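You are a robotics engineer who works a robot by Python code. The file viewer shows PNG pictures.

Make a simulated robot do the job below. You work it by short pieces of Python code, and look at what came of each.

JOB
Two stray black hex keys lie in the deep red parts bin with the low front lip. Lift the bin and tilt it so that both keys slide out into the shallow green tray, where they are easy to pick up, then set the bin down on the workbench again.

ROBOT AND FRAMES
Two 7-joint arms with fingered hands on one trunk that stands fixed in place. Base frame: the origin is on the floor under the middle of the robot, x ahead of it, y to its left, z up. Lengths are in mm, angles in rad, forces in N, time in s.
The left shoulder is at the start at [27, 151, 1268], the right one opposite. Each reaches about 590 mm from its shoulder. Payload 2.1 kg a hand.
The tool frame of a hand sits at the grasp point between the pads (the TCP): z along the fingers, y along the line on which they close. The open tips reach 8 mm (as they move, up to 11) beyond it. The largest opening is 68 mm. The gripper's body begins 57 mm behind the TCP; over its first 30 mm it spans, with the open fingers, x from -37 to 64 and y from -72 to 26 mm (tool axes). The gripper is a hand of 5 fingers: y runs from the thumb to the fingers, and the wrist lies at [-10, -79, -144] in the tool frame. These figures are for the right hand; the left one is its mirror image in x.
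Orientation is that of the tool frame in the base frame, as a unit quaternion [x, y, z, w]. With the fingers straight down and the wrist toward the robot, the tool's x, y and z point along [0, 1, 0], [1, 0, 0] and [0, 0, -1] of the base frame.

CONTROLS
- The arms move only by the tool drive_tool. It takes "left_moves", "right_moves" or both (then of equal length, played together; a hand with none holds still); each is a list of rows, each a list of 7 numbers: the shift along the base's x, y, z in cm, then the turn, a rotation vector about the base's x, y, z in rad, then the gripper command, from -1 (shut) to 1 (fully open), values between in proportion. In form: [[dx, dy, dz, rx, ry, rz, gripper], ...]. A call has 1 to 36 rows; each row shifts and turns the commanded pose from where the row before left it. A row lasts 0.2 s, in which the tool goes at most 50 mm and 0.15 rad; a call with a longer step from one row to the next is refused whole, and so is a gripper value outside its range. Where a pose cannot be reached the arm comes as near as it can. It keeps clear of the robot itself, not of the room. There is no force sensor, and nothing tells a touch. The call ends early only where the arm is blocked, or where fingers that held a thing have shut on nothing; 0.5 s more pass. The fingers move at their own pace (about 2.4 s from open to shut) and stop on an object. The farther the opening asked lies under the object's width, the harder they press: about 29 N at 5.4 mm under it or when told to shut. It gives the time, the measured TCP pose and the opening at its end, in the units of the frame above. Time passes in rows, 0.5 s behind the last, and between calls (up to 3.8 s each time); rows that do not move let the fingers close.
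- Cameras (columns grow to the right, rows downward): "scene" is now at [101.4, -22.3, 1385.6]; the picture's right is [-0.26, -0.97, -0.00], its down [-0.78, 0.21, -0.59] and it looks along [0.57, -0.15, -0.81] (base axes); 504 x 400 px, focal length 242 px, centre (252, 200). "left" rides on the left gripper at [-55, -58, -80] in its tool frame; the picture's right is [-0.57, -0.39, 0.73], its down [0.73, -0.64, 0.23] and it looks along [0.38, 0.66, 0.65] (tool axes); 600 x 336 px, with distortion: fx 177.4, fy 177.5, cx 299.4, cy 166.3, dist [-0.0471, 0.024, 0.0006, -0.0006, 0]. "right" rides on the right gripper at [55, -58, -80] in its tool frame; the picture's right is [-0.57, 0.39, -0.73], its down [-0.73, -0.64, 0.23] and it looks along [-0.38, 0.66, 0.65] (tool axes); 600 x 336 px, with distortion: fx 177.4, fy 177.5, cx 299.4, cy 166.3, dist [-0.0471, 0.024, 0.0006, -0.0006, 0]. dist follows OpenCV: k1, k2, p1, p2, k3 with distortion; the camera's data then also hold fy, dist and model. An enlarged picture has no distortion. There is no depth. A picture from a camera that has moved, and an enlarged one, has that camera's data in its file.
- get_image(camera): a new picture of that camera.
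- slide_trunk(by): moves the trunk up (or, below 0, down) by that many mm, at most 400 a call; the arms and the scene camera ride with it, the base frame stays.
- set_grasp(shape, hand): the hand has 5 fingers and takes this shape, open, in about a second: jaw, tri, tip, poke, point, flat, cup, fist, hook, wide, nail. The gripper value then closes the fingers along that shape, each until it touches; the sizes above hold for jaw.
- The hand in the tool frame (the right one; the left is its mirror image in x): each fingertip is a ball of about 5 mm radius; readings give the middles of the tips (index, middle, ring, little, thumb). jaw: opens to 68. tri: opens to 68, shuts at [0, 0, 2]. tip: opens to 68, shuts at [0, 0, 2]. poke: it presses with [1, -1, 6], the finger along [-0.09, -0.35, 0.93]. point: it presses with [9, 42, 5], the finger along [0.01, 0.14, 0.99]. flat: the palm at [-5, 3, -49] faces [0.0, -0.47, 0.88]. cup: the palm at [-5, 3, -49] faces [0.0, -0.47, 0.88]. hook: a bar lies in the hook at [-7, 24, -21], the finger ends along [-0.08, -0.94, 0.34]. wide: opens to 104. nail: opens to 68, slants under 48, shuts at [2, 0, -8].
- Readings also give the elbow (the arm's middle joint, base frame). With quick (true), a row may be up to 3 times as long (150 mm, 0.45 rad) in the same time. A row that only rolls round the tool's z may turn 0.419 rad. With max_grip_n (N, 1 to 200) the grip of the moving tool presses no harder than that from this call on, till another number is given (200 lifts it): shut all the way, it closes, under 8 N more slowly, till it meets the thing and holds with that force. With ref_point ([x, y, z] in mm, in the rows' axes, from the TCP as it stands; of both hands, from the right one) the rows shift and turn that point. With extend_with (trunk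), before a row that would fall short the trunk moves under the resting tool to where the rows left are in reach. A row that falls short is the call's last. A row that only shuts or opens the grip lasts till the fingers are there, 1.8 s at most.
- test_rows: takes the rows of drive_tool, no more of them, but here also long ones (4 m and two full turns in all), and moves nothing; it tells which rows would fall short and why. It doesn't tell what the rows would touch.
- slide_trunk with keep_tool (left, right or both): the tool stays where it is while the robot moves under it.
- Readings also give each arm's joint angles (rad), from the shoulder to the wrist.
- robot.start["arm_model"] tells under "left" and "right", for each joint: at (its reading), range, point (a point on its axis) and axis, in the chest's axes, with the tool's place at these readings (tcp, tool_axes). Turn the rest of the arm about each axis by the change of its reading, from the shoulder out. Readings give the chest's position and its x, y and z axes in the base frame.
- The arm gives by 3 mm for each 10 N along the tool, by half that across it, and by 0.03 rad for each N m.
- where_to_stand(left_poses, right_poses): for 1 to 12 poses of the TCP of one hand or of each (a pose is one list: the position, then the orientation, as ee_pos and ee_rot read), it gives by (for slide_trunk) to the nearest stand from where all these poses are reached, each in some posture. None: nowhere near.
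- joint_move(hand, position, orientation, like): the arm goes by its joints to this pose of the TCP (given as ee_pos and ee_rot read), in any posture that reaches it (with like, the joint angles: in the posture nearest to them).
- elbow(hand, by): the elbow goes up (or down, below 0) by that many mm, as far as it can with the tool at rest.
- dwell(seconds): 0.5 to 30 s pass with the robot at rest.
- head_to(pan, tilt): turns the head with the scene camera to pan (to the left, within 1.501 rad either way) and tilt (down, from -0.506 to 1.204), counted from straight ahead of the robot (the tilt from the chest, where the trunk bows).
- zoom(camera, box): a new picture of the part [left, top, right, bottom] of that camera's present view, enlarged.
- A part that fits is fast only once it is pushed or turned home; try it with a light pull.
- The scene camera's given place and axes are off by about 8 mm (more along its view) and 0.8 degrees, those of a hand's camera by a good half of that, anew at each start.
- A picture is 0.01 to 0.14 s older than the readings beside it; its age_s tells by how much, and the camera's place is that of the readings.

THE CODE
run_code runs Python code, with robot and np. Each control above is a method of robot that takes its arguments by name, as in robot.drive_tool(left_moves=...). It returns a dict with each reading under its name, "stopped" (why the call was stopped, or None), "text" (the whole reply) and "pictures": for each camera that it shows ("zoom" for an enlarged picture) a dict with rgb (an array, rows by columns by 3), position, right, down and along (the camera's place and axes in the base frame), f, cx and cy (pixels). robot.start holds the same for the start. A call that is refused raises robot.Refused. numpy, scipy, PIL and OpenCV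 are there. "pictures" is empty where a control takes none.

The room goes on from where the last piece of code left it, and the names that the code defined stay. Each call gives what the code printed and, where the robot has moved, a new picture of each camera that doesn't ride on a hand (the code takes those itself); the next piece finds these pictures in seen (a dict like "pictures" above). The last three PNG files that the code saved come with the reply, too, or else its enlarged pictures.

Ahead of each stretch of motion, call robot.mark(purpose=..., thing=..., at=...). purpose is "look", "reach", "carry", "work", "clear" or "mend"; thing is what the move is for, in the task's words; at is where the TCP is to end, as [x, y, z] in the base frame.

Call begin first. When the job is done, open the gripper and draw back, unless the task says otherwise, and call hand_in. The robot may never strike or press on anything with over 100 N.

Request:
begin()

```text
The code runs in /workdir/runs/start0.
time: 0.0
left_ee_pos: [365.7, 64.5, 1244.4]
left_ee_rot: [0.707, 0.707, 0.0, -0.001]
left_grip_width: 67.6
left_shape: jaw
left_fingertips: [[-4.2, 37.8, 2.3], [6.1, 38.6, 2.4], [17.8, 38.5, -0.2], [27.5, 37.3, -12.8], [-0.3, -39.1, 1.5]]
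left_joint angles: [1.724, 0.569, -1.159, 1.861, 1.175, -1.787, 1.157]
left_elbow: [218.9, 246.9, 1301.2]
right_ee_pos: [274.9, -230.7, 1198.7]
right_ee_rot: [0.707, 0.708, 0.0, 0.0]
right_grip_width: 67.9
right_shape: jaw
right_fingertips: [[3.7, 38.5, 1.5], [-7.1, 39.2, 2.5], [-18.0, 39.3, -0.3], [-27.4, 36.7, -11.8], [0.4, -38.3, 1.1]]
right_joint angles: [0.609, 1.56, -0.141, 2.389, 1.408, -1.435, 0.829]
right_elbow: [49.0, -369.7, 1276.7]
trunk travel left (down, up): [-507.0, 397.0]
chest position: [10.6, -0.9, 1267.3]
chest axes: [[0.9994, -0.0002, -0.0344], [0.0002, 1.0, 0.0011], [0.0344, -0.0011, 0.9994]]
head pan, tilt: [-0.264, 0.934]
at 0 s; pictures: scene
```

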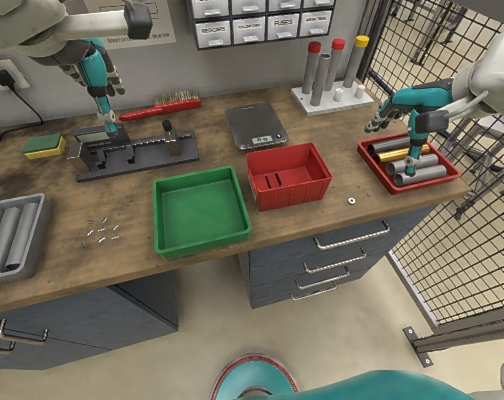

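```python
from PIL import Image
import json
print({k:v for k,v in robot.start.items() if k not in('pictures','text')})
p=robot.start['pictures']['scene']
print({k:v for k,v in p.items() if k!='rgb'})
def save(r,name,cam=None):
    ps=r['pictures']; 
    p=ps[cam] if cam else list(ps.values())[0]
    Image.fromarray(p['rgb']).save(name); return p
z1=save(robot.zoom(camera='scene',box=[235,125,345,225]),'z1.png')
print({k:v for k,v in z1.items() if k!='rgb'},z1['rgb'].shape)
L0=save(robot.get_image(camera='left'),'l0.png')
R0=save(robot.get_image(camera='right'),'r0.png')
print({k:v for k,v in R0.items() if k!='rgb'})
```

```text
{'stopped': None, 'time': 0.0, 'left_ee_pos': [365.7, 64.5, 1244.4], 'left_ee_rot': [0.707, 0.707, 0.0, -0.001], 'left_grip_width': 67.6, 'left_shape': 'jaw', 'left_fingertips': [[-4.2, 37.8, 2.3], [6.1, 38.6, 2.4], [17.8, 38.5, -0.2], [27.5, 37.3, -12.8], [-0.3, -39.1, 1.5]], 'left_joint angles': [1.724, 0.569, -1.159, 1.861, 1.175, -1.787, 1.157], 'left_elbow': [218.9, 246.9, 1301.2], 'right_ee_pos': [274.9, -230.7, 1198.7], 'right_ee_rot': [0.707, 0.708, 0.0, 0.0], 'right_grip_width': 67.9, 'right_shape': 'jaw', 'right_fingertips': [[3.7, 38.5, 1.5], [-7.1, 39.2, 2.5], [-18.0, 39.3, -0.3], [-27.4, 36.7, -11.8], [0.4, -38.3, 1.1]], 'right_joint angles': [0.609, 1.56, -0.141, 2.389, 1.408, -1.435, 0.829], 'right_elbow': [49.0, -369.7, 1276.7], 'trunk travel left (down, up)': [-507.0, 397.0], 'chest position': [10.6, -0.9, 1267.3], 'chest axes': [[0.9994, -0.0002, -0.0344], [0.0002, 1.0, 0.0011], [0.0344, -0.0011, 0.9994]], 'head pan, tilt': [-0.264, 0.934], 'arm_model': {'left': {'at': [1.72351, 0.56828, -1.15977, 1.85982, 1.17391, -1.78704, 1.15628], 'range': [[-1.15192, 2.96706], [-0.40143, 2.56563], [-2.56563, 2.56563], [0.03491, 2.51327], [-2.86234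, 2.86234], [-2.00713, 2.00713], [-3.00197, 3.00197]], 'point': [[15.7, 93.1, 0.1], [15.7, 152.2, 0.0], [70.2, 187.5, 8.5], [208.3, 250.2, 40.5], [242.6, 200.1, 73.9], [265.9, 77.6, 130.8], [300.6, 77.5, 88.1]], 'axis': [[0.0, -1.0, 0.0011], [-0.1555, 0.0011, 0.9878], [-0.8326, -0.5383, -0.1305], [0.355, -0.3378, -0.8717], [-0.1703, 0.8935, -0.4155], [-0.7105, -0.4035, -0.5765], [-0.6303, 0.0008, 0.7763]], 'slides': [False, False, False, False, False, False, False], 'tcp': [350.3, 67.5, -10.0], 'tool_axes': [[-0.0002, 1.0, -0.0012], [0.9993, 0.0002, 0.0362], [0.0362, -0.0012, -0.9993]]}, 'right': {'at': [0.60842, 1.56102, -0.14085, 2.38953, 1.40918, -1.43449, 0.82973], 'range': [[-1.15192, 2.96706], [-0.40143, 2.56563], [-2.56563, 2.56563], [0.03491, 2.51327], [-2.86234, 2.86234], [-2.00713, 2.00713], [-3.00197, 3.00197]], 'point': [[15.7, -90.3, 0.3], [15.7, -149.5, 0.3], [16.0, -215.0, -0.1], [39.5, -367.8, 10.3], [95.1, -337.9, 38.9], [178.0, -237.6, 82.1], [212.7, -237.7, 39.4]], 'axis': [[0.0, -1.0, 0.0011], [-0.8186, -0.0006, -0.5743], [0.0055, -1.0, -0.0069], [-0.4537, -0.0086, 0.8911], [0.6048, 0.7315, 0.315], [0.573, -0.6743, 0.4659], [0.6302, -0.0009, -0.7764]], 'slides': [False, False, False, False, False, False, False], 'tcp': [262.3, -227.9, -58.8], 'tool_axes': [[-0.0003, 1.0, -0.0014], [0.9993, 0.0004, 0.0361], [0.0361, -0.0014, -0.9993]]}}}
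{'position': array([ 101.4,  -22.3, 1385.6]), 'right': array([-2.601e-01, -9.656e-01, -2.000e-04]), 'down': array([-0.7782,  0.2098, -0.5919]), 'along': array([ 0.5716, -0.1538, -0.806 ]), 'f': 242.1, 'cx': 252.0, 'cy': 200.0, 'age_s': 0.045}
{'position': array([ 101.4,  -22.3, 1385.6]), 'right': array([-2.601e-01, -9.656e-01, -2.000e-04]), 'down': array([-0.7782,  0.2098, -0.5919]), 'along': array([ 0.5716, -0.1538, -0.806 ]), 'f': 968.4, 'cx': 100.0, 'cy': 300.0, 'age_s': 0.045} (400, 504, 3)
{'position': array([ 217.5, -174.7, 1279.1]), 'right': array([ 0.3891, -0.5662,  0.7267]), 'down': array([-0.6404, -0.7333, -0.2286]), 'along': array([ 0.6623, -0.3764, -0.6479]), 'f': 177.4, 'cx': 299.4, 'cy': 166.3, 'fy': 177.5, 'dist': array([-0.0471,  0.024 ,  0.0006, -0.0006,  0.    ]), 'model': 'radial', 'age_s': 0.025}
at 0 s; pictures: z1.png, l0.png, r0.png
```

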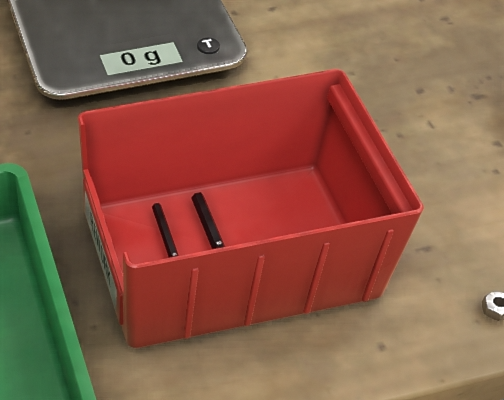

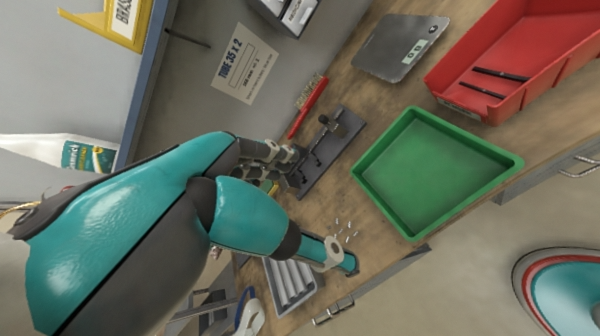

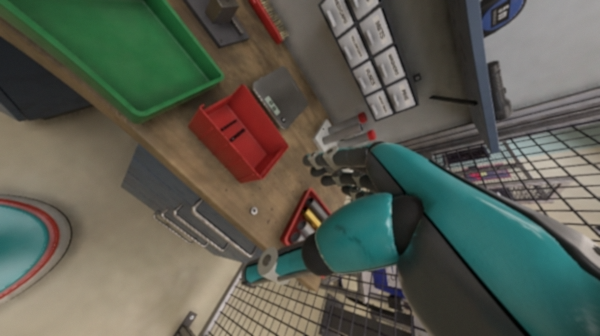

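```python
zs=save(robot.zoom(camera='scene',box=[240,135,340,215]),'z1.png')
zl=save(robot.zoom(camera='left',box=[410,0,600,135]),'z2.png')
zr=save(robot.zoom(camera='right',box=[160,75,320,190]),'z3.png')
for z in (zs,zl,zr): print({k:v for k,v in z.items() if k!='rgb'},z['rgb'].shape)
```

```text
{'position': array([ 101.4,  -22.3, 1385.6]), 'right': array([-2.601e-01, -9.656e-01, -2.000e-04]), 'down': array([-0.7782,  0.2098, -0.5919]), 'along': array([ 0.5716, -0.1538, -0.806 ]), 'f': 1210.5, 'cx': 62.0, 'cy': 325.0, 'age_s': 0.045} (400, 504, 3)
{'position': array([ 307.5,    9.9, 1325.4]), 'right': array([-0.3871, -0.5661, -0.7277]), 'down': array([-0.6421,  0.7321, -0.2279]), 'along': array([ 0.6617,  0.379 , -0.6468]), 'f': 421.0, 'cx': -175.9, 'cy': 403.5, 'age_s': 0.024} (332, 600, 3)
{'position': array([ 217.5, -174.7, 1279.1]), 'right': array([ 0.3891, -0.5662,  0.7267]), 'down': array([-0.6404, -0.7333, -0.2286]), 'along': array([ 0.6623, -0.3764, -0.6479]), 'f': 500.7, 'cx': 471.5, 'cy': 263.7, 'age_s': 0.025} (332, 600, 3)
at 0 s; pictures: z1.png, z2.png, z3.png
```

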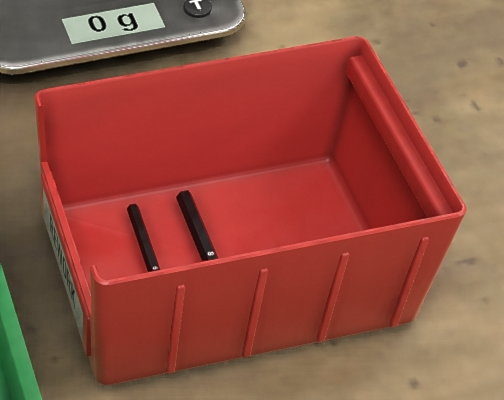

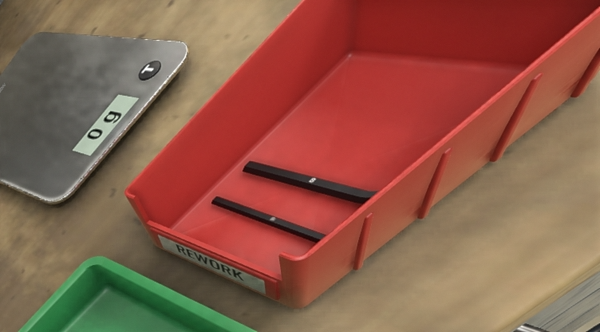

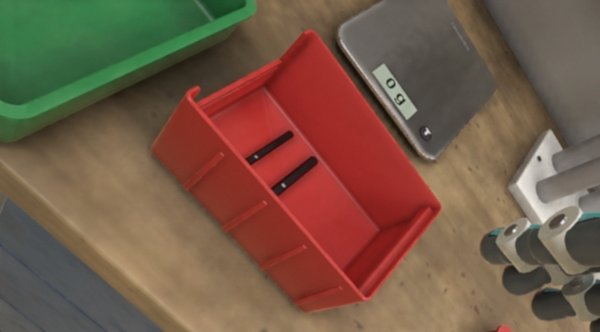

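```python
import cv2
def ray(p,u,v):
    if 'dist' in p and p.get('dist') is not None:
        K=np.array([[p['f'],0,p['cx']],[0,p['fy'],p['cy']],[0,0,1]])
        x,y=cv2.undistortPoints(np.array([[[u,v]]],float),K,np.array(p['dist'])).ravel()
    else: x,y=(u-p['cx'])/p['f'],(v-p['cy'])/p['f']
    d=x*np.array(p['right'])+y*np.array(p['down'])+np.array(p['along']); return np.array(p['position'],float),d/np.linalg.norm(d)
def tri(*obs):
    A=np.zeros((3,3));b=np.zeros(3);rs=[ray(*o) for o in obs]
    for o,d in rs:
        M=np.eye(3)-np.outer(d,d);A+=M;b+=M@o
    X=np.linalg.solve(A,b)
    return X.round(1),[round(float(np.linalg.norm(np.cross(X-o,d))),1) for o,d in rs]
def onz(p,u,v,z):
    o,d=ray(p,u,v); return (o+d*(z-o[2])/d[2]).round(1)
def proj(p,X):
    q=np.array(X,float)-p['position']; x,y,z=q@p['right'],q@p['down'],q@p['along']
    if p.get('dist') is not None:
        K=np.array([[p['f'],0,p['cx']],[0,p['fy'],p['cy']],[0,0,1]])
        return cv2.projectPoints(np.array([[x,y,z]]),np.zeros(3),np.zeros(3),K,np.array(p['dist']))[0].ravel()
    return np.array([p['cx']+p['f']*x/z,p['cy']+p['f']*y/z])
print('far front top',tri((zs,40,92),(zl,128,192),(zr,310,31)))
print('near front top',tri((zs,99,283),(zl,297,260),(zr,189,96)))
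print('far back top',tri((zs,364,38),(zr,440,207)))
print('near back top',tri((zs,465,212),(zr,366,299)))
print('near front bottom',tri((zs,102,384),(zl,297,308),(zr,151,150)))
print('near back bottom',tri((zs,413,319),(zr,303,311)))
print('inner far back bottom',tri((zs,329,159),(zl,350,54),(zr,380,229)))
print('key1 far',tri((zs,133,207),(zl,215,200),(zr,291,134)))
print('key2 far',tri((zs,183,195),(zl,247,166),(zr,315,160)))
print('lip far',tri((zs,45,163),(zl,149,224),(zr,279,61)))
zt=save(robot.zoom(camera='scene',box=[140,160,270,265]),'z1.png')
zl2=save(robot.zoom(camera='left',box=[340,95,540,250]),'z2.png')
zl3=save(robot.zoom(camera='left',box=[420,55,545,130]),'z3.png')
```

```text
far front top (array([ 533.8, -121.4,  980.9]), [7.4, 3.6, 4.0])
near front top (array([ 418.3, -119.3,  973.3]), [6.6, 2.4, 4.5])
far back top (array([ 503.6, -279.3, 1004.2]), [4.3, 4.3])
near back top (array([ 404.1, -286. ,  985.8]), [4.8, 4.8])
near front bottom (array([ 420.2, -122.3,  888.1]), [7.1, 2.9, 4.5])
near back bottom (array([ 402.6, -278.9,  910.2]), [4.8, 4.8])
inner far back bottom (array([ 532.5, -289.1,  891.5]), [7.5, 1.9, 6.1])
key1 far (array([ 523. , -169.7,  895. ]), [7.4, 2.7, 4.9])
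key2 far (array([ 524.8, -199.4,  894.6]), [7.2, 2.3, 5.1])
lip far (array([ 527. , -121.4,  938.6]), [7.7, 3.3, 4.7])
at 0 s; pictures: z1.png, z2.png, z3.png
```

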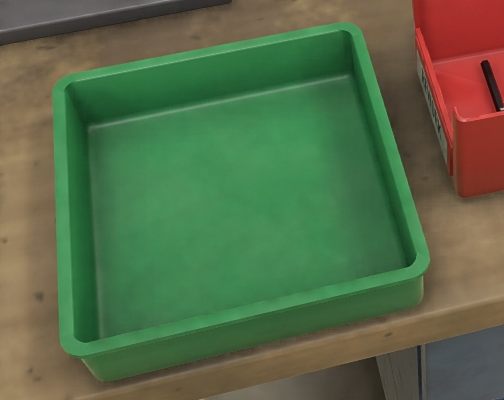

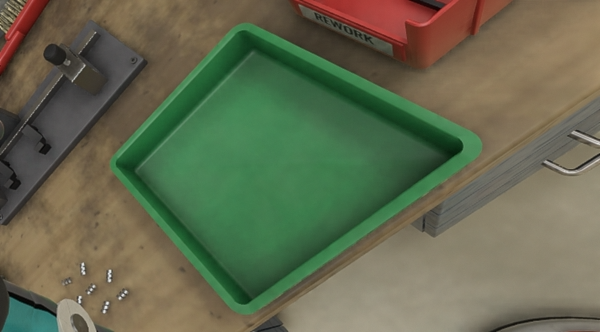

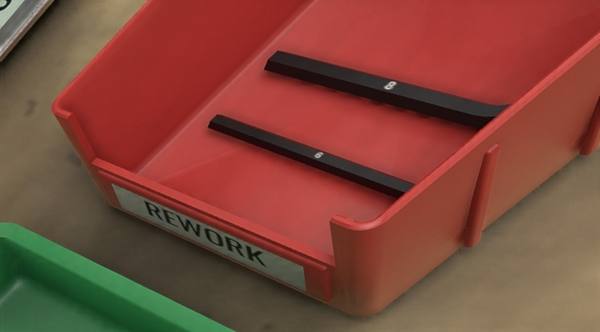

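```python
def big(r,name,s=2):
    p=list(r['pictures'].values())[0]
    im=Image.fromarray(p['rgb']); im.resize((im.width*s,im.height*s),Image.BICUBIC).save(name); return p
zr2=big(robot.zoom(camera='right',box=[175,78,275,134]),'z1.png')
zr3=big(robot.zoom(camera='right',box=[205,130,305,186]),'z2.png')
zs2=big(robot.zoom(camera='scene',box=[244,140,336,213]),'z3.png')
```

```text
at 0 s; pictures: z1.png, z2.png, z3.png
```

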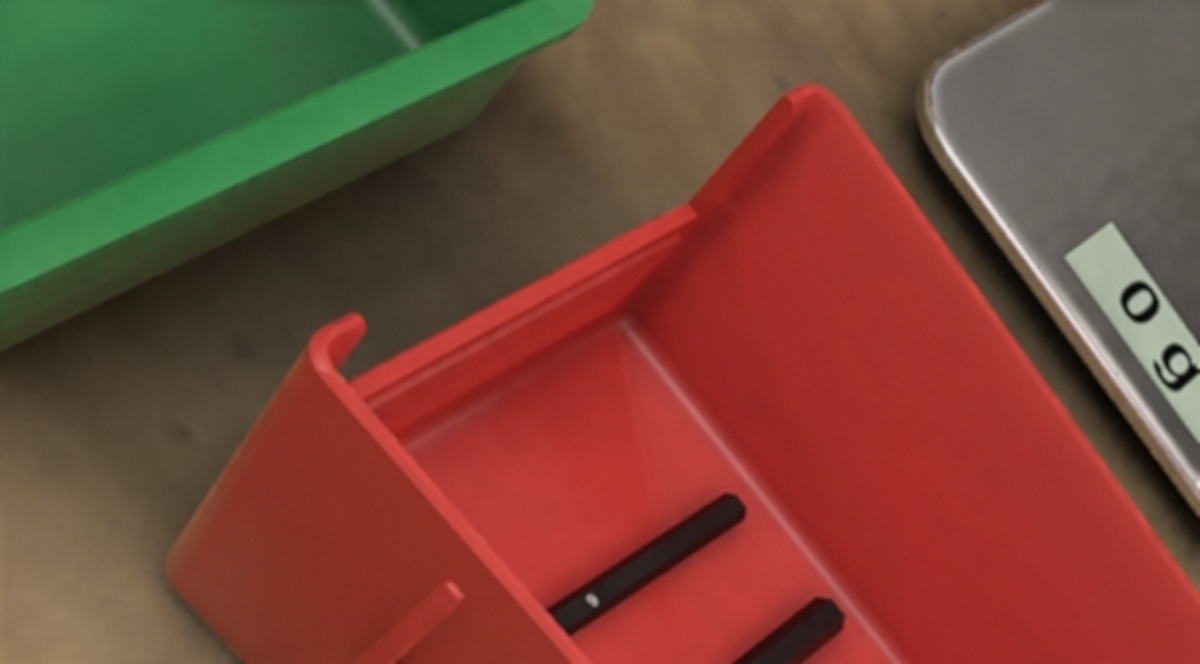

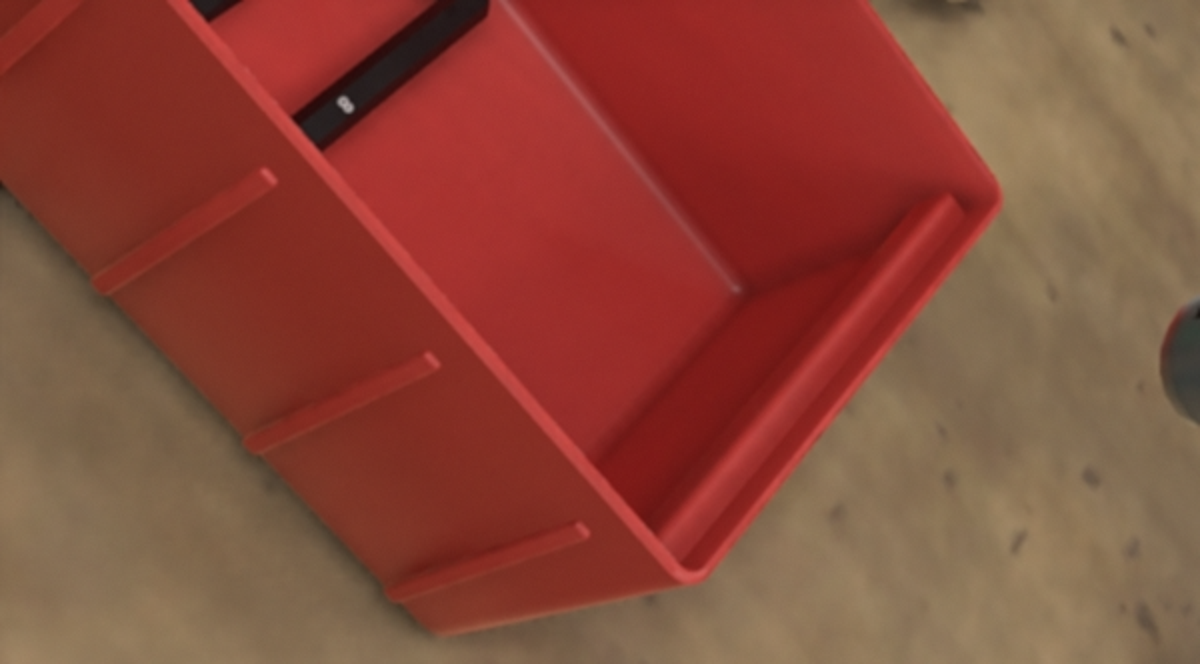

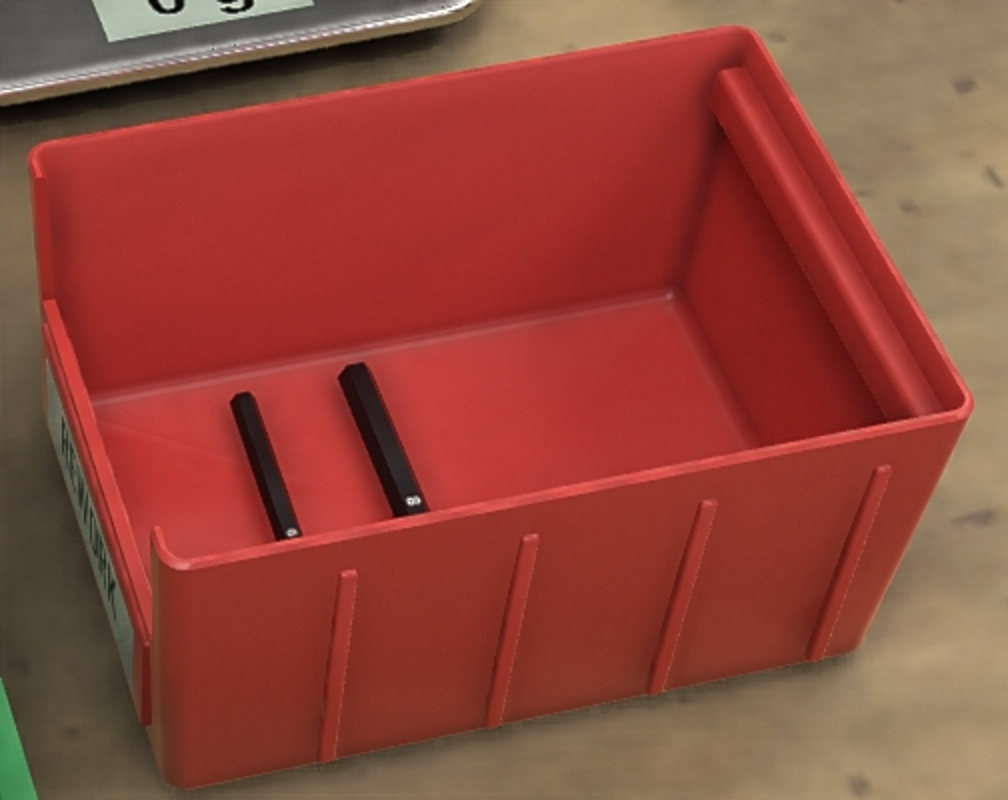

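```python
from scipy.spatial.transform import Rotation as Rot
S0=robot.start['pictures']['scene']
st=robot.start
def tips(st,h):
    R=Rot.from_quat(st[h+'_ee_rot']); return np.array(st[h+'_ee_pos'])+R.apply(st[h+'_fingertips'])
def draw(p,pts,name,s=2,lines=()):
    im=cv2.resize(p['rgb'],None,fx=s,fy=s,interpolation=cv2.INTER_CUBIC).copy()
    for X in pts:
        u=proj(p,X)*s; cv2.circle(im,(int(u[0]),int(u[1])),3,(255,255,0),-1)
    for a,b in lines:
        P=np.array([proj(p,np.array(a)+(np.array(b)-np.array(a))*t)*s for t in np.linspace(0,1,10)])
        cv2.polylines(im,[P.astype(np.int32)],False,(0,255,255),1,cv2.LINE_AA)
    Image.fromarray(im).save(name)
def Z(cam,box): return robot.zoom(camera=cam,box=box)['pictures']['zoom']
a=Z('scene',[350,90,470,185]); draw(a,tips(st,'right'),'z1.png')
b=Z('scene',[50,50,170,145]); draw(b,tips(st,'left'),'z2.png')
c=Z('right',[200,135,480,292]); draw(c,tips(st,'right'),'z3.png')
```

```text
at 0 s; pictures: z1.png, z2.png, z3.png
```

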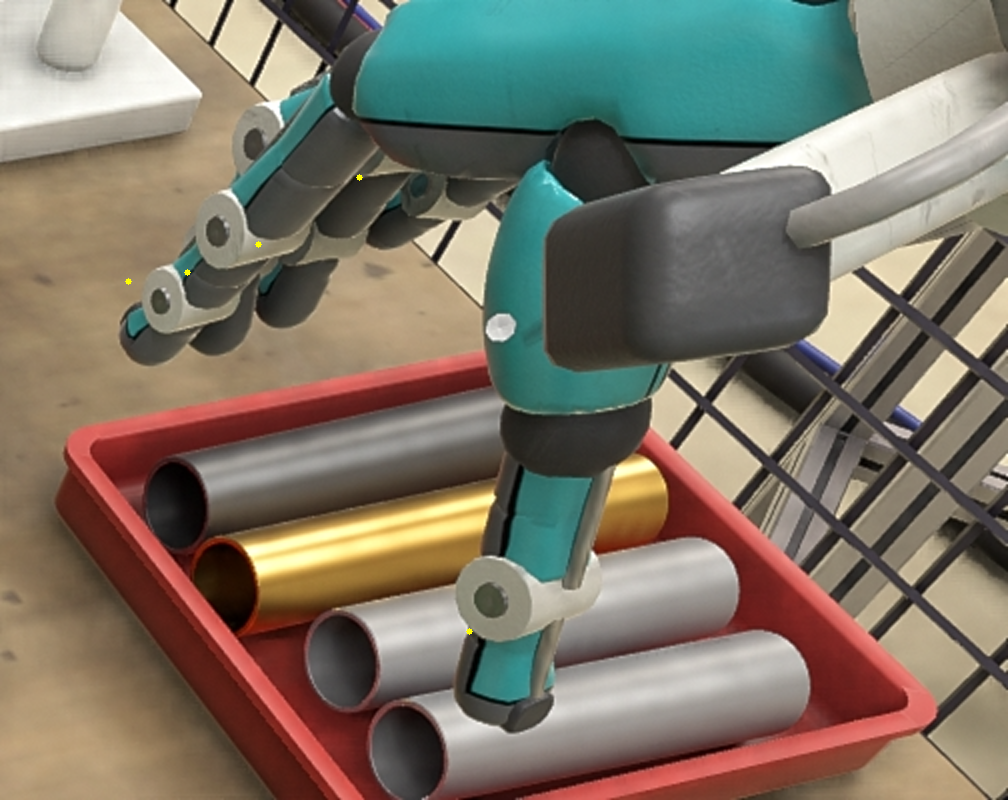

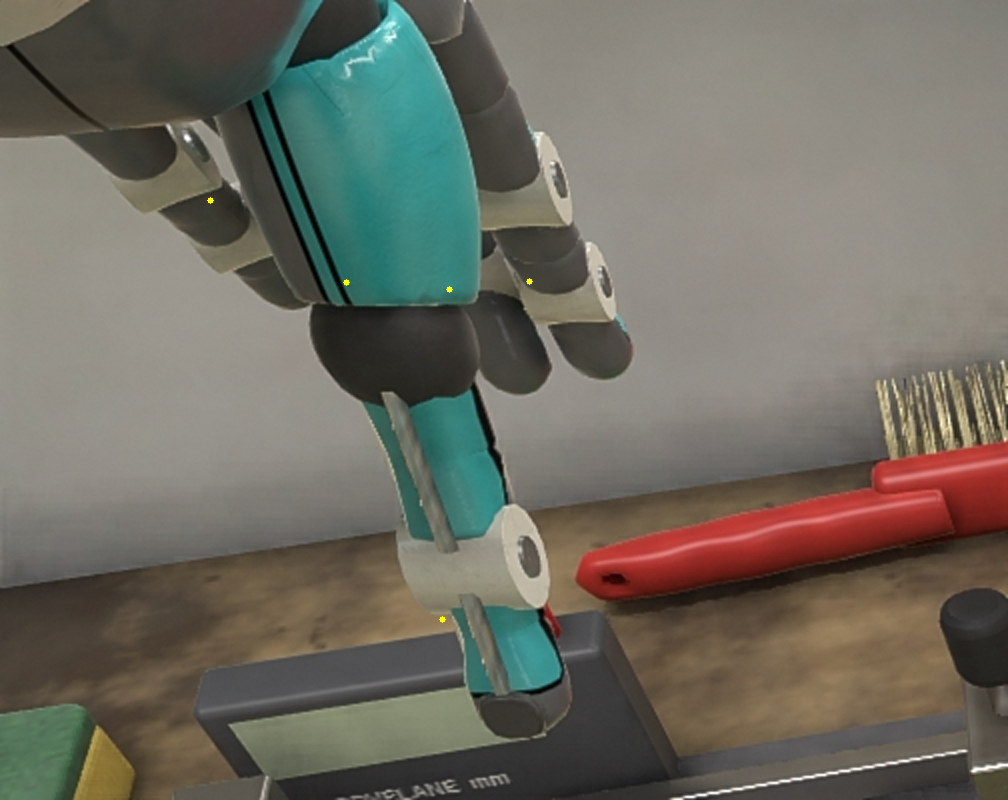

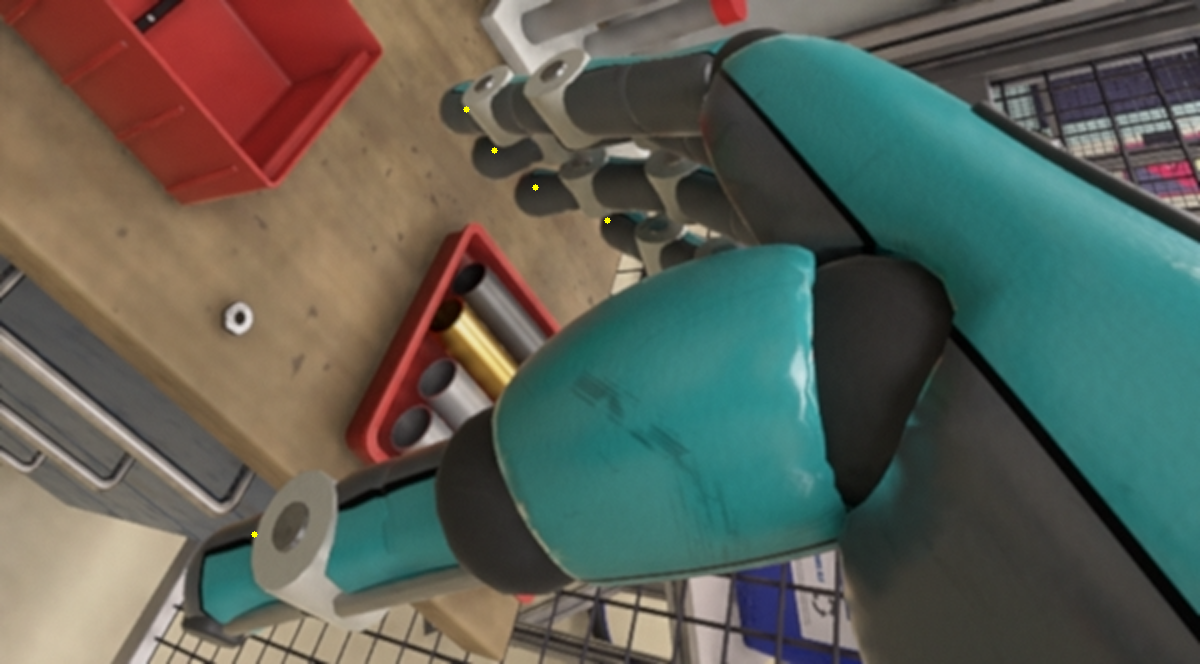

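```python
from scipy.optimize import least_squares
obs=[] # name, cam, pic, u,v, sigma(px of pic)
def add(cam,p,s,d,sig=1.5):
    for k,(u,v) in d.items(): obs.append((k,cam,p,u/s,v/s,sig))
add('s',zs2,2,dict(k1=(243,397),k2=(354,368),l6=(291,533),l8=(413,501),r1t=(349,573),r2t=(531,537),r3t=(709,503),r4t=(883,468),r1b=(328,761),r2b=(493,725),r3b=(656,692),r4b=(817,659),ifb=(670,296),lipf=(50,302),nst=(157,526),fst=(40,176),ledge=(733,70)))
add('r',zr2,2,dict(k1=(735,505),k2=(830,610),l6=(592,600),r1t=(453,591),lipf=(690,210),nst=(355,318),fst=(787,100)),2)
add('r',zr3,2,dict(l8=(345,104),r2t=(267,177),r3t=(431,360),r4t=(581,531),r2b=(100,286),r3b=(252,446),r4b=(392,594),ifb=(738,290),ledge=(955,203)),2)
add('l',zl3,1,dict(l6=(319,155),l8=(390,85),k1=(214,122),k2=(271,60),r1t=(494,148),r1b=(470,245),lipf=(95,160),nst=(334,218),fst=(66,117)),2)
add('l',zl,1,dict(r2t=(447,151),r3t=(540,76),r2b=(421,217),r3b=(495,160),r4b=(574,96),ifb=(350,54),T=(149,70)))
add('s',zs,1,dict(T=(198,7))); add('r',zr,1,dict(T=(425,133)))
add('s',zt,1,dict(tifl=(90,127),tifr=(352,76))); add('l',zl2,1,dict(tifl=(137,171),tifr=(253,50)))
add('s',zt,1,dict(tFL=(63,82),tFR=(351,29),tNR=(422,269),tNL=(72,346)),2.5); add('l',zl2,1,dict(tFL=(113,163),tFR=(243,27),tNR=(472,147),tNL=(244,308)),2)
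add('s',zs2,2,dict(cFF=(37,151),cNF=(172,562),cFB=(746,31),cNB=(964,411)),2.5)
add('r',zr2,2,dict(cFF=(815,91),cNF=(318,350)),2.5); add('r',zr3,2,dict(cFB=(997,197),cNB=(692,577)),2.5); add('l',zl3,1,dict(cFF=(56,107),cNF=(366,225)),2.5)
add('s',a,2,dict(R0=(153,335),R1=(217,325),R2=(287,300)),3); add('s',a,2,dict(R4=(500,688)),8)
add('s',b,2,dict(L0=(600,347),L1=(520,360)),3); add('s',b,2,dict(L4=(520,695)),8)
add('r',c,2,dict(R0=(463,110),R1=(494,156),R2=(537,194)),2)
known={f'R{i}':t for i,t in enumerate(tips(st,'right'))}; known.update({f'L{i}':t for i,t in enumerate(tips(st,'left'))})
names=sorted({o[0] for o in obs})
def corr(p,x):
    q=dict(p); B=np.array([p['right'],p['down'],p['along']]).T
    B2=B@Rot.from_rotvec(x[3:]).as_matrix()
    q['position']=np.array(p['position'])+B@x[:3]; q['right'],q['down'],q['along']=B2.T; return q
X0=[known[n] if n in known else tri(*[(o[2],o[3],o[4]) for o in obs if o[0]==n])[0] for n in names]
ci={'s':0,'l':1,'r':2}
def res(x):
    C=x[:18].reshape(3,6);P=dict(zip(names,x[18:].reshape(-1,3)));r=[]
    for n,cam,p,u,v,s in obs: r+=list((proj(corr(p,C[ci[cam]]),P[n])-[u,v])/s)
    r+=list(C[0]/[5,5,8,.009,.009,.009])+list(C[1]/[3,3,4,.005,.005,.005])+list(C[2]/[3,3,4,.005,.005,.005])
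    for n in known:
        if n in P: r+=list((P[n]-known[n])/1.2)
    for g in (['cFF','cNF','cFB','cNB','nst','fst'],['r1t','r2t','r3t','r4t'],['r1b','r2b','r3b','r4b'],['tFL','tFR','tNR','tNL'],['tifl','tifr']):
        zz=np.array([P[n][2] for n in g]); r+=list((zz-zz.mean())/0.7)
    return np.array(r)
sol=least_squares(res,np.r_[np.zeros(18),np.ravel(X0)],loss='soft_l1',x_scale='jac')
C=sol.x[:18].reshape(3,6);P=dict(zip(names,sol.x[18:].reshape(-1,3)))
np.set_printoptions(suppress=True,precision=3,linewidth=150)
print(C,sol.cost,len(sol.fun))
for n in names: print(n,P[n].round(1))
```

```text
[[-3.249 -5.77  -4.595  0.003 -0.008 -0.002]
 [-1.626  1.723 -0.608  0.005  0.    -0.002]
 [ 0.642 -0.783  3.569 -0.    -0.002 -0.001]] 11.959058267216278 225
L0 [ 403.6   59.9 1242.1]
L1 [ 404.2   70.6 1241.8]
L4 [ 326.5   64.2 1242.8]
R0 [ 313.5 -226.5 1197.1]
R1 [ 314.  -237.9 1196.2]
R2 [ 314.  -248.8 1199. ]
R4 [ 236.5 -230.5 1197.7]
T [ 660.9 -249.   912.1]
cFB [ 536.2 -290.3  979.6]
cFF [ 539.9 -119.8  979.8]
cNB [ 415.1 -287.7  979.6]
cNF [ 419.2 -117.7  979.6]
fst [ 532.7 -118.4  979.5]
ifb [ 530.6 -283.7  899.3]
k1 [ 524.6 -166.9  900.3]
k2 [ 525.2 -195.9  901.8]
l6 [ 478.4 -165.3  902.8]
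l8 [ 478.7 -195.7  904.7]
ledge [ 532.4 -286.7  972. ]
lipf [ 530.8 -119.9  941.2]
nst [ 427.9 -116.5  979.9]
r1b [ 416.2 -154.1  898.7]
r1t [ 415.3 -154.2  968.2]
r2b [ 415.8 -193.3  898.9]
r2t [ 414.7 -193.   968. ]
r3b [ 414.6 -232.6  899. ]
r3t [ 413.2 -232.1  968.4]
r4b [ 414.2 -271.5  898.7]
r4t [ 412.7 -270.8  968.2]
tFL [546.4 114.5 938.4]
tFR [544.2 -77.  938.4]
tNL [354.4 113.7 938.5]
tNR [353.3 -76.1 938.3]
tifl [540.6 110.  896.1]
tifr [540.7 -72.6 896. ]
at 0 s; pictures: none, as the robot has not moved
```

```python
cs=lambda p:corr(p,C[0]); cl=lambda p:corr(p,C[1]); cr=lambda p:corr(p,C[2])
Rt=Rot.from_quat(st['right_ee_rot']);pt=np.array(st['right_ee_pos'])
for n,(ua,uc) in dict(DIP=((162,299),(487,82)),PIP=((218,229),(554,71)),MCP=((365,75),(750,70)),tIP=((490,598),(289,525)),tMCP=((575,425),(525,495)),tCMC=((597,170),(860,350)),palmedge=((356,118),(720,72))).items():
    X,e=tri((cs(a),ua[0]/2,ua[1]/2),(cr(c),uc[0]/2,uc[1]/2)); print(n,Rt.inv().apply(X-pt).round(1),e)
AM=st['arm_model']
def fk(h,q,chest=None):
    m=AM[h]; R=np.eye(3); t=np.zeros(3); pts=[]
    for i in range(7):
        ax=np.array(m['axis'][i]);p=np.array(m['point'][i]); pts.append(R@p+t)
        Ri=Rot.from_rotvec(ax/np.linalg.norm(ax)*(q[i]-m['at'][i])).as_matrix()
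        t=t+R@(p-Ri@p); R=R@Ri
    p=R@np.array(m['tcp'])+t; T=R@np.array(m['tool_axes']).T
    s=chest or st; B=np.array(s['chest axes']).T; o=np.array(s['chest position'])
    return B@p+o,B@T,np.array(pts)@B.T+o
print(fk('right',st['right_joint angles']))
s1=big(robot.zoom(camera='scene',box=[330,30,504,200]),'z1.png')
s2=big(robot.get_image(camera='scene'),'z2.png',3)
```

```text
DIP [ 10.7  33.5 -10.1] [0.2, 0.2]
PIP [ 11.2  28.8 -25. ] [0.2, 0.2]
MCP [  8.2  20.  -52.5] [0.4, 0.4]
tIP [ 10.1 -37.2 -16.5] [0.5, 0.5]
tMCP [  3.4 -28.7 -35.6] [0.8, 0.8]
tCMC [ 14.2 -21.9 -65.9] [1.2, 1.2]
palmedge [ 13.5  13.  -51.9] [0.7, 0.7]
(array([ 270.888, -228.892, 1199.357]), array([[-0.   ,  1.   ,  0.003],
       [ 1.   ,  0.   , -0.001],
       [-0.001,  0.003, -1.   ]]), array([[  26.283,  -91.203, 1266.96 ],
       [  26.271, -150.403, 1266.895],
       [  26.581, -215.902, 1266.357],
       [  50.475, -368.713, 1275.654],
       [ 107.018, -338.88 , 1302.414],
       [ 191.349, -238.681, 1342.99 ],
       [ 224.601, -238.756, 1299.153]]))
at 0 s; pictures: z1.png, z2.png
```

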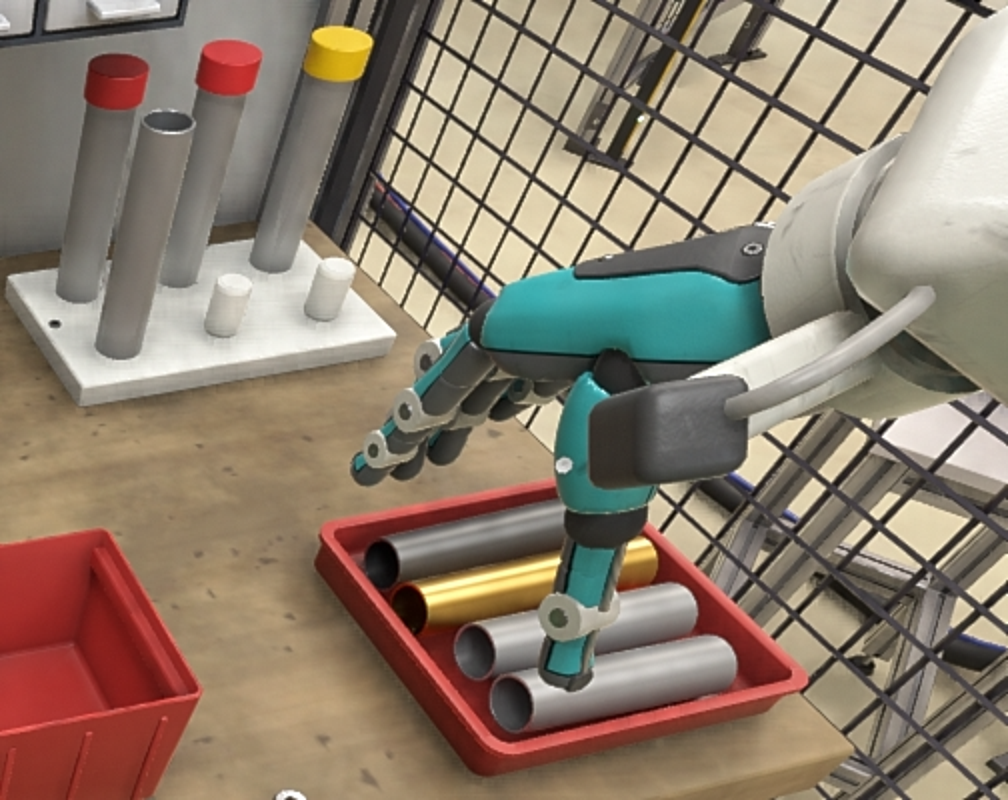

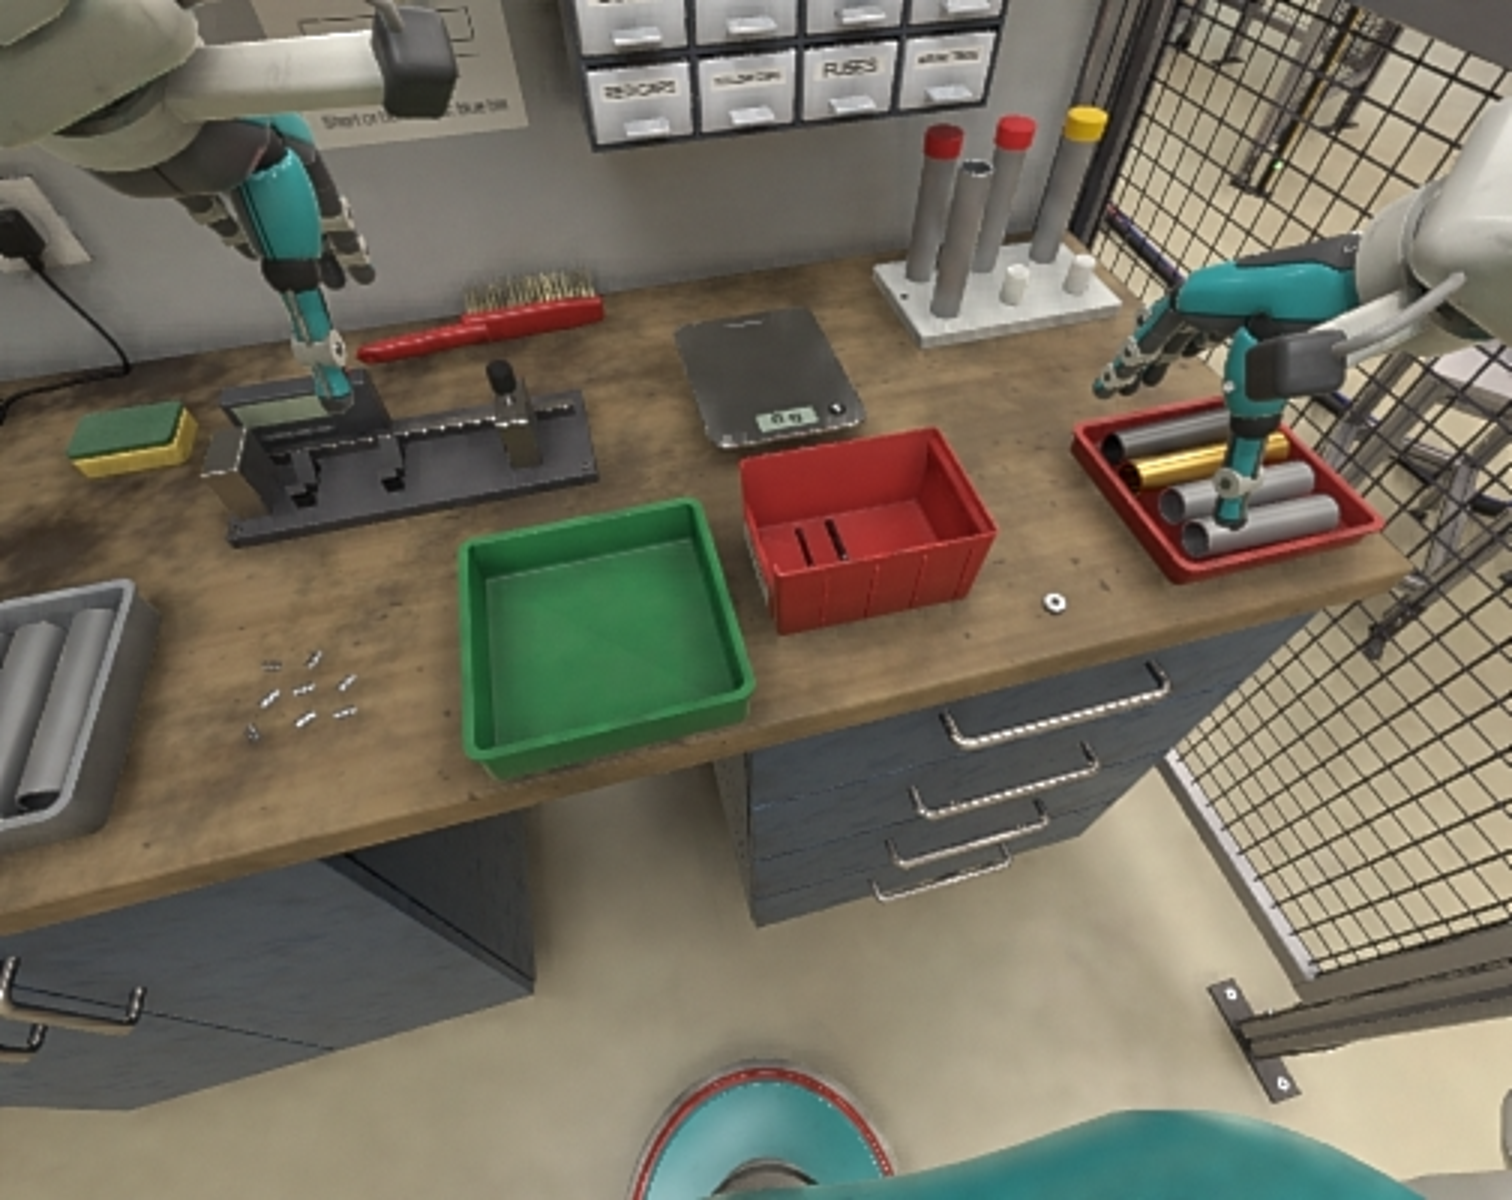

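```python
Rz=lambda d:Rot.from_euler('z',d,degrees=True); Rx=lambda d:Rot.from_euler('x',d,degrees=True); Ry=lambda d:Rot.from_euler('y',d,degrees=True)
Rdown=Rot.from_matrix(np.array([[0,1,0],[1,0,0],[0,0,-1]]).T)
yaw0=-1.2
# bin frame: origin centre of the bottom, axes ~ base axes
Bc=np.array([477.6,-203.9,895.]); Rb0=Rz(yaw0)
rng=np.array(AM['right']['range'])
def ik(p,R,q0,dz=0,h='right'):
    def r(q):
        P_,T,pts=fk(h,q)
        return np.r_[(P_+[4,-2,dz]-p),200*(Rot.from_matrix(T)*R.inv()).as_rotvec(),1.0*(q-q0),0.5*((q-rng.mean(1))/(rng[:,1]-rng[:,0])*2)**3]
    s=least_squares(r,np.clip(q0,rng[:,0]+.06,rng[:,1]-.06),bounds=(rng[:,0]+.05,rng[:,1]-.05),max_nfev=40)
    return s.x,np.linalg.norm(s.fun[:6])
lipb=np.array([0,86,46.])
for u in [(720,755),(1400,570),(0,880)]: print('edge',onz(cs(s2),u[0]/3,u[1]/3,895))
print('gauge',onz(cs(s2),232/3,545/3,895),onz(cs(s2),598/3,480/3,895),'nut',onz(cs(s2),1054/3,603/3,899))
for dz in (0,-80,-150):
  for phi in (0,25):
    Rg=Rx(phi)*Ry(-12)*Rdown; pg=np.array([-60.5,-9,50.])
    q,e=ik(Bc+Rb0.apply(pg),Rb0*Rg,np.array(st['right_joint angles']),dz)
    print('dz',dz,'phi',phi,'grasp',q.round(2),round(e,1))
    for psi in (0,30,60,90):
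        qq=q.copy();es=[]
        for t in (30,60,90,115,140):
            Rb=Rz(psi*min(1,t/90))*Rx(-t); lip=np.array([449,5,960.])
            qq,e=ik(lip+Rb.apply(pg-lipb),Rb*Rg,qq,dz); es.append(round(e))
        print('    psi',psi,es,qq.round(2),(fk('right',qq)[2][[3,5]]+[0,0,dz]).round().tolist())
```

```text
edge [330.3 -48.6 895. ]
edge [ 346.9 -661.8  895. ]
edge [366.4 436.  895. ]
gauge [643.7 333.5 895. ] [640.8   1.2 895. ] nut [ 390.1 -350.7  899. ]
dz 0 phi 0 grasp [ 0.43  0.68 -0.63  1.45  0.3  -0.71  0.66] 0.0
    psi 0 [0, 0, 17, 58, 88] [ 0.64 -0.35 -1.57  0.57 -1.24 -1.63 -0.29] [[139.0, -52.0, 1106.0], [220.0, 93.0, 989.0]]
    psi 30 [0, 0, 0, 0, 16] [ 0.55 -0.35 -1.59  0.32 -1.56 -1.52  0.18] [[123.0, -52.0, 1096.0], [209.0, 53.0, 945.0]]
    psi 60 [0, 0, 0, 0, 0] [ 0.61  0.19 -1.71  0.9  -1.84 -1.39  0.44] [[143.0, -167.0, 1082.0], [220.0, -57.0, 929.0]]
    psi 90 [0, 0, 0, 0, 1] [ 0.57  0.1  -0.61  0.27 -0.25  1.6  -1.69] [[157.0, -158.0, 1090.0], [282.0, -161.0, 930.0]]
dz 0 phi 25 grasp [ 0.44  0.75 -0.63  1.25  1.14 -0.4   0.23] 0.0
    psi 0 [0, 0, 0, 47, 87] [ 0.71 -0.35 -1.57  0.73 -0.95 -1.71 -0.02] [[150.0, -52.0, 1114.0], [223.0, 115.0, 1023.0]]
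    psi 30 [0, 0, 0, 0, 0] [ 0.63 -0.35 -1.75  0.56 -1.09 -1.57  0.29] [[134.0, -52.0, 1102.0], [204.0, 89.0, 974.0]]
    psi 60 [0, 0, 0, 0, 0] [ 0.53  0.36 -1.54  1.4  -1.6  -1.13  0.35] [[130.0, -203.0, 1080.0], [195.0, -42.0, 974.0]]
    psi 90 [0, 0, 0, 0, 0] [ 0.35  0.53 -0.93  1.25  0.22  0.8  -1.52] [[102.0, -243.0, 1083.0], [253.0, -161.0, 974.0]]
dz -80 phi 0 grasp [ 0.55  0.84 -0.63  1.74  0.46 -0.98  0.69] 0.0
    psi 0 [0, 0, 2, 36, 57] [ 0.78 -0.35 -1.57  0.72 -1.2  -1.7  -0.48] [[160.0, -52.0, 1043.0], [240.0, 114.0, 956.0]]
    psi 30 [0, 0, 0, 0, 0] [ 0.91 -0.12 -1.98  1.08 -1.05 -1.76 -0.23] [[184.0, -101.0, 1042.0], [218.0, 64.0, 929.0]]
    psi 60 [0, 0, 0, 0, 0] [ 0.8   0.45 -1.74  1.55 -1.63 -1.26  0.07] [[167.0, -223.0, 1034.0], [220.0, -57.0, 929.0]]
    psi 90 [0, 0, 0, 0, 0] [ 0.3   0.42 -0.59  1.32 -0.18  0.97 -1.5 ] [[101.0, -226.0, 995.0], [282.0, -161.0, 929.0]]
dz -80 phi 25 grasp [ 0.43  0.87 -0.46  1.59  0.97 -0.69  0.51] 0.0
    psi 0 [0, 0, 0, 32, 64] [ 0.87 -0.35 -1.57  0.89 -0.89 -1.83 -0.21] [[172.0, -52.0, 1056.0], [238.0, 131.0, 996.0]]
    psi 30 [0, 0, 0, 0, 0] [ 0.99 -0.14 -1.91  1.29 -0.75 -1.86 -0.04] [[195.0, -96.0, 1057.0], [204.0, 89.0, 974.0]]
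    psi 60 [0, 0, 0, 0, 0] [ 0.7   0.5  -1.57  1.86 -1.29 -1.13 -0.01] [[152.0, -234.0, 1027.0], [195.0, -42.0, 974.0]]
    psi 90 [0, 0, 0, 0, 0] [ 0.53  0.81 -1.12  1.73  0.74  0.55 -1.83] [[115.0, -293.0, 1045.0], [253.0, -161.0, 974.0]]
dz -150 phi 0 grasp [ 0.72  0.91 -0.61  1.87  0.62 -1.19  0.68] 0.0
    psi 0 [0, 0, 17, 25, 37] [ 0.94 -0.35 -1.57  0.87 -1.11 -1.76 -0.66] [[181.0, -52.0, 996.0], [255.0, 129.0, 939.0]]
    psi 30 [0, 0, 0, 0, 0] [ 1.21 -0.06 -2.04  1.49 -0.83 -1.9  -0.4 ] [[223.0, -115.0, 1024.0], [218.0, 64.0, 929.0]]
    psi 60 [0, 0, 0, 0, 0] [ 1.    0.56 -1.77  1.9  -1.4  -1.23 -0.15] [[187.0, -244.0, 1000.0], [220.0, -57.0, 929.0]]
    psi 90 [0, 0, 0, 0, 0] [ 0.34  0.58 -0.62  1.69 -0.06  0.67 -1.45] [[104.0, -258.0, 942.0], [282.0, -161.0, 929.0]]
dz -150 phi 25 grasp [ 0.55  0.96 -0.41  1.75  1.02 -0.9   0.63] 0.0
    psi 0 [0, 0, 0, 32, 52] [ 1.06 -0.35 -1.57  1.03 -0.79 -1.93 -0.37] [[194.0, -52.0, 1015.0], [249.0, 141.0, 982.0]]
    psi 30 [0, 0, 0, 0, 0] [ 1.16 -0.08 -1.81  1.59 -0.68 -1.94 -0.26] [[219.0, -108.0, 1020.0], [204.0, 90.0, 974.0]]
    psi 60 [0, 0, 0, 0, 0] [ 0.94  0.56 -1.61  2.14 -0.99 -1.24 -0.22] [[182.0, -244.0, 993.0], [195.0, -42.0, 974.0]]
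    psi 90 [0, 0, 0, 0, 0] [ 0.45  0.85 -0.82  2.01  0.69  0.23 -1.72] [[106.0, -302.0, 979.0], [253.0, -161.0, 974.0]]
at 0 s; pictures: none, as the robot has not moved
```

```python
from scipy.interpolate import PchipInterpolator as PC
from scipy.spatial.transform import Slerp
from scipy.spatial import cKDTree
cur=st
def pose(s=None):
    s=s or cur; return np.array(s['right_ee_pos'],float),Rot.from_quat(s['right_ee_rot'])
def mkrows(poses,grips,start=None):
    p,R=start or pose(); rows=[]
    if np.isscalar(grips): grips=[grips]*len(poses)
    for (p2,R2),g in zip(poses,grips):
        rows.append([float(v) for v in np.r_[(p2-p)/10,(R2*R.inv()).as_rotvec(),g]]); p,R=p2,R2
    return rows
def lim(rows):
    r=np.array(rows); return len(r),np.linalg.norm(r[:,:3],axis=1).max().round(2),np.linalg.norm(r[:,3:6],axis=1).max().round(3)
def show(r):
    print({k:r[k] for k in ('stopped','time','right_ee_pos','right_ee_rot','right_grip_width','right_fingertips','right_joint angles','right_elbow','chest position')})
Rg=Rx(12)*Ry(-12)*Rdown; pg=np.array([-61.8,-10,49.])
pG=Bc+Rb0.apply(pg); RG=Rb0*Rg; print(pG)
def seg(a,b,n=25): return np.linspace(a,b,n)
W,Lh,H=63,87.5,85
cor=lambda z:[np.array(v,float) for v in [(-W,-Lh,z),(W,-Lh,z),(W,Lh,z),(-W,Lh,z)]]
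bedges=[(cor(0)[i],cor(0)[(i+1)%4]) for i in range(4)]+[(cor(H)[i],cor(H)[(i+1)%4]) for i in (0,1,3)]+[(cor(0)[i],cor(H)[i]) for i in range(4)]+[(cor(46)[2],cor(46)[3])]
bpts=np.vstack([seg(*e) for e in bedges]+[seg((-W,y,0),(W,y,0)) for y in np.linspace(-Lh,Lh,20)]+[seg((-W,Lh,z),(W,Lh,z)) for z in np.linspace(0,46,8)])
tp=[]
for ins,zz in [(0,938),(10,938),(10,928),(10,918),(10,908),(5,918),(5,900)]:
    cc=[(349+ins,-81+ins,zz),(550-ins,-81+ins,zz),(550-ins,118-ins,zz),(349+ins,118-ins,zz)]
    tp+=[seg(cc[i],cc[(i+1)%4],60) for i in range(4)]
tt=cKDTree(np.vstack(tp))
def clear(Pb,Rb,p,R):
    X=Pb+Rb.apply(bpts); d=tt.query(X)[0].min()
    out=[d,X[:,2].min()-895]
    for c_,r_ in (((55,-66,-88),25),((-8,-79,-144),50),((-8,-45,-100),36)):
        c_=p+R.apply(c_); db=np.hypot(max(0,330-c_[0]),max(0,c_[2]-895))
        out.append(min(tt.query(c_)[0],db,np.linalg.norm(c_-[340,60,1240])-30)-r_)
    return np.round(out)
# key frames: s, lip xyz, yaw, tilt
lip0=Bc+Rb0.apply(lipb); print(lip0)
KF=np.array([[0,*lip0,yaw0,0],[1,lip0[0],lip0[1]-3,lip0[2]+35,yaw0,0],[2,470,-105,1014,6,0],[3,450,-50,1020,28,15],[4,440,5,1000,48,42],[5,440,22,975,58,70],[6,446,20,958,60,95],[7,452,17,956,60,120],[8,452,17,958,60,140]])
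f=PC(KF[:,0],KF[:,1:])
def binpose(v):
    Rb=Rz(v[3])*Rx(-v[4]); return v[:3]-Rb.apply(lipb),Rb
poses=[(pG+[0,0,75],RG),(pG,RG)]
for s in np.arange(0.5,8.01,0.5):
    Pb,Rb=binpose(f(s)); p=Pb+Rb.apply(pg);R=Rb*Rg; poses.append((p,R))
    Rf=Rb*Ry(-14); 
    print(s,p.round(),clear(Pb,Rb,p,R),'flop',clear(p-Rf.apply(pg),Rf,p,R)[:2])
t=robot.test_rows(right_moves=mkrows(poses,0)); print(t['text'])
```

```text
[ 415.604 -212.604  944.   ]
[ 479.401 -117.919  941.   ]
0.5 [ 416. -215.  961.] [ 37.  17. 117. 138. 115.] flop [37. 18.]
1.0 [ 416. -216.  979.] [ 37.  35. 131. 155. 133.] flop [37. 36.]
1.5 [ 416. -213. 1001.] [ 35.  57. 149. 177. 155.] flop [38. 58.]
2.0 [ 419. -207. 1017.] [ 34.  73. 163. 192. 171.] flop [42. 74.]
2.5 [ 426. -190. 1030.] [ 34.  77. 167. 207. 186.] flop [39. 79.]
3.0 [ 439. -160. 1048.] [ 37.  80. 166. 200. 192.] flop [38. 81.]
3.5 [ 448. -123. 1060.] [ 33.  76. 156. 158. 170.] flop [35. 77.]
4.0 [ 450.  -87. 1066.] [ 28.  70. 140. 120. 132.] flop [33. 71.]
4.5 [ 445.  -63. 1069.] [ 27.  65. 121. 101. 111.] flop [34. 66.]
5.0 [ 433.  -46. 1066.] [ 26.  63. 101. 103. 106.] flop [34. 63.]
5.5 [ 419.  -37. 1060.] [ 24.  62.  80. 120. 117.] flop [32. 62.]
6.0 [ 405.  -28. 1053.] [ 21.  58.  63. 123. 108.] flop [16. 56.]
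6.5 [ 391.  -19. 1047.] [ 18.  48.  49. 109.  91.] flop [13. 39.]
7.0 [ 377.  -11. 1038.] [18. 40. 38. 97. 76.] flop [13. 26.]
7.5 [ 365.   -4. 1027.] [17. 35. 33. 90. 66.] flop [10. 16.]
8.0 [ 356.    1. 1017.] [16. 32. 25. 78. 60.] flop [ 6. 10.]
every row is in reach
right fingertips at the last pose, as now bent (base frame): [[371.0, 35.0, 1011.0], [366.0, 40.0, 1020.0], [358.0, 44.0, 1027.0], [343.0, 47.0, 1028.0], [341.0, -35.0, 1023.0]]
at 0 s; pictures: scene
```

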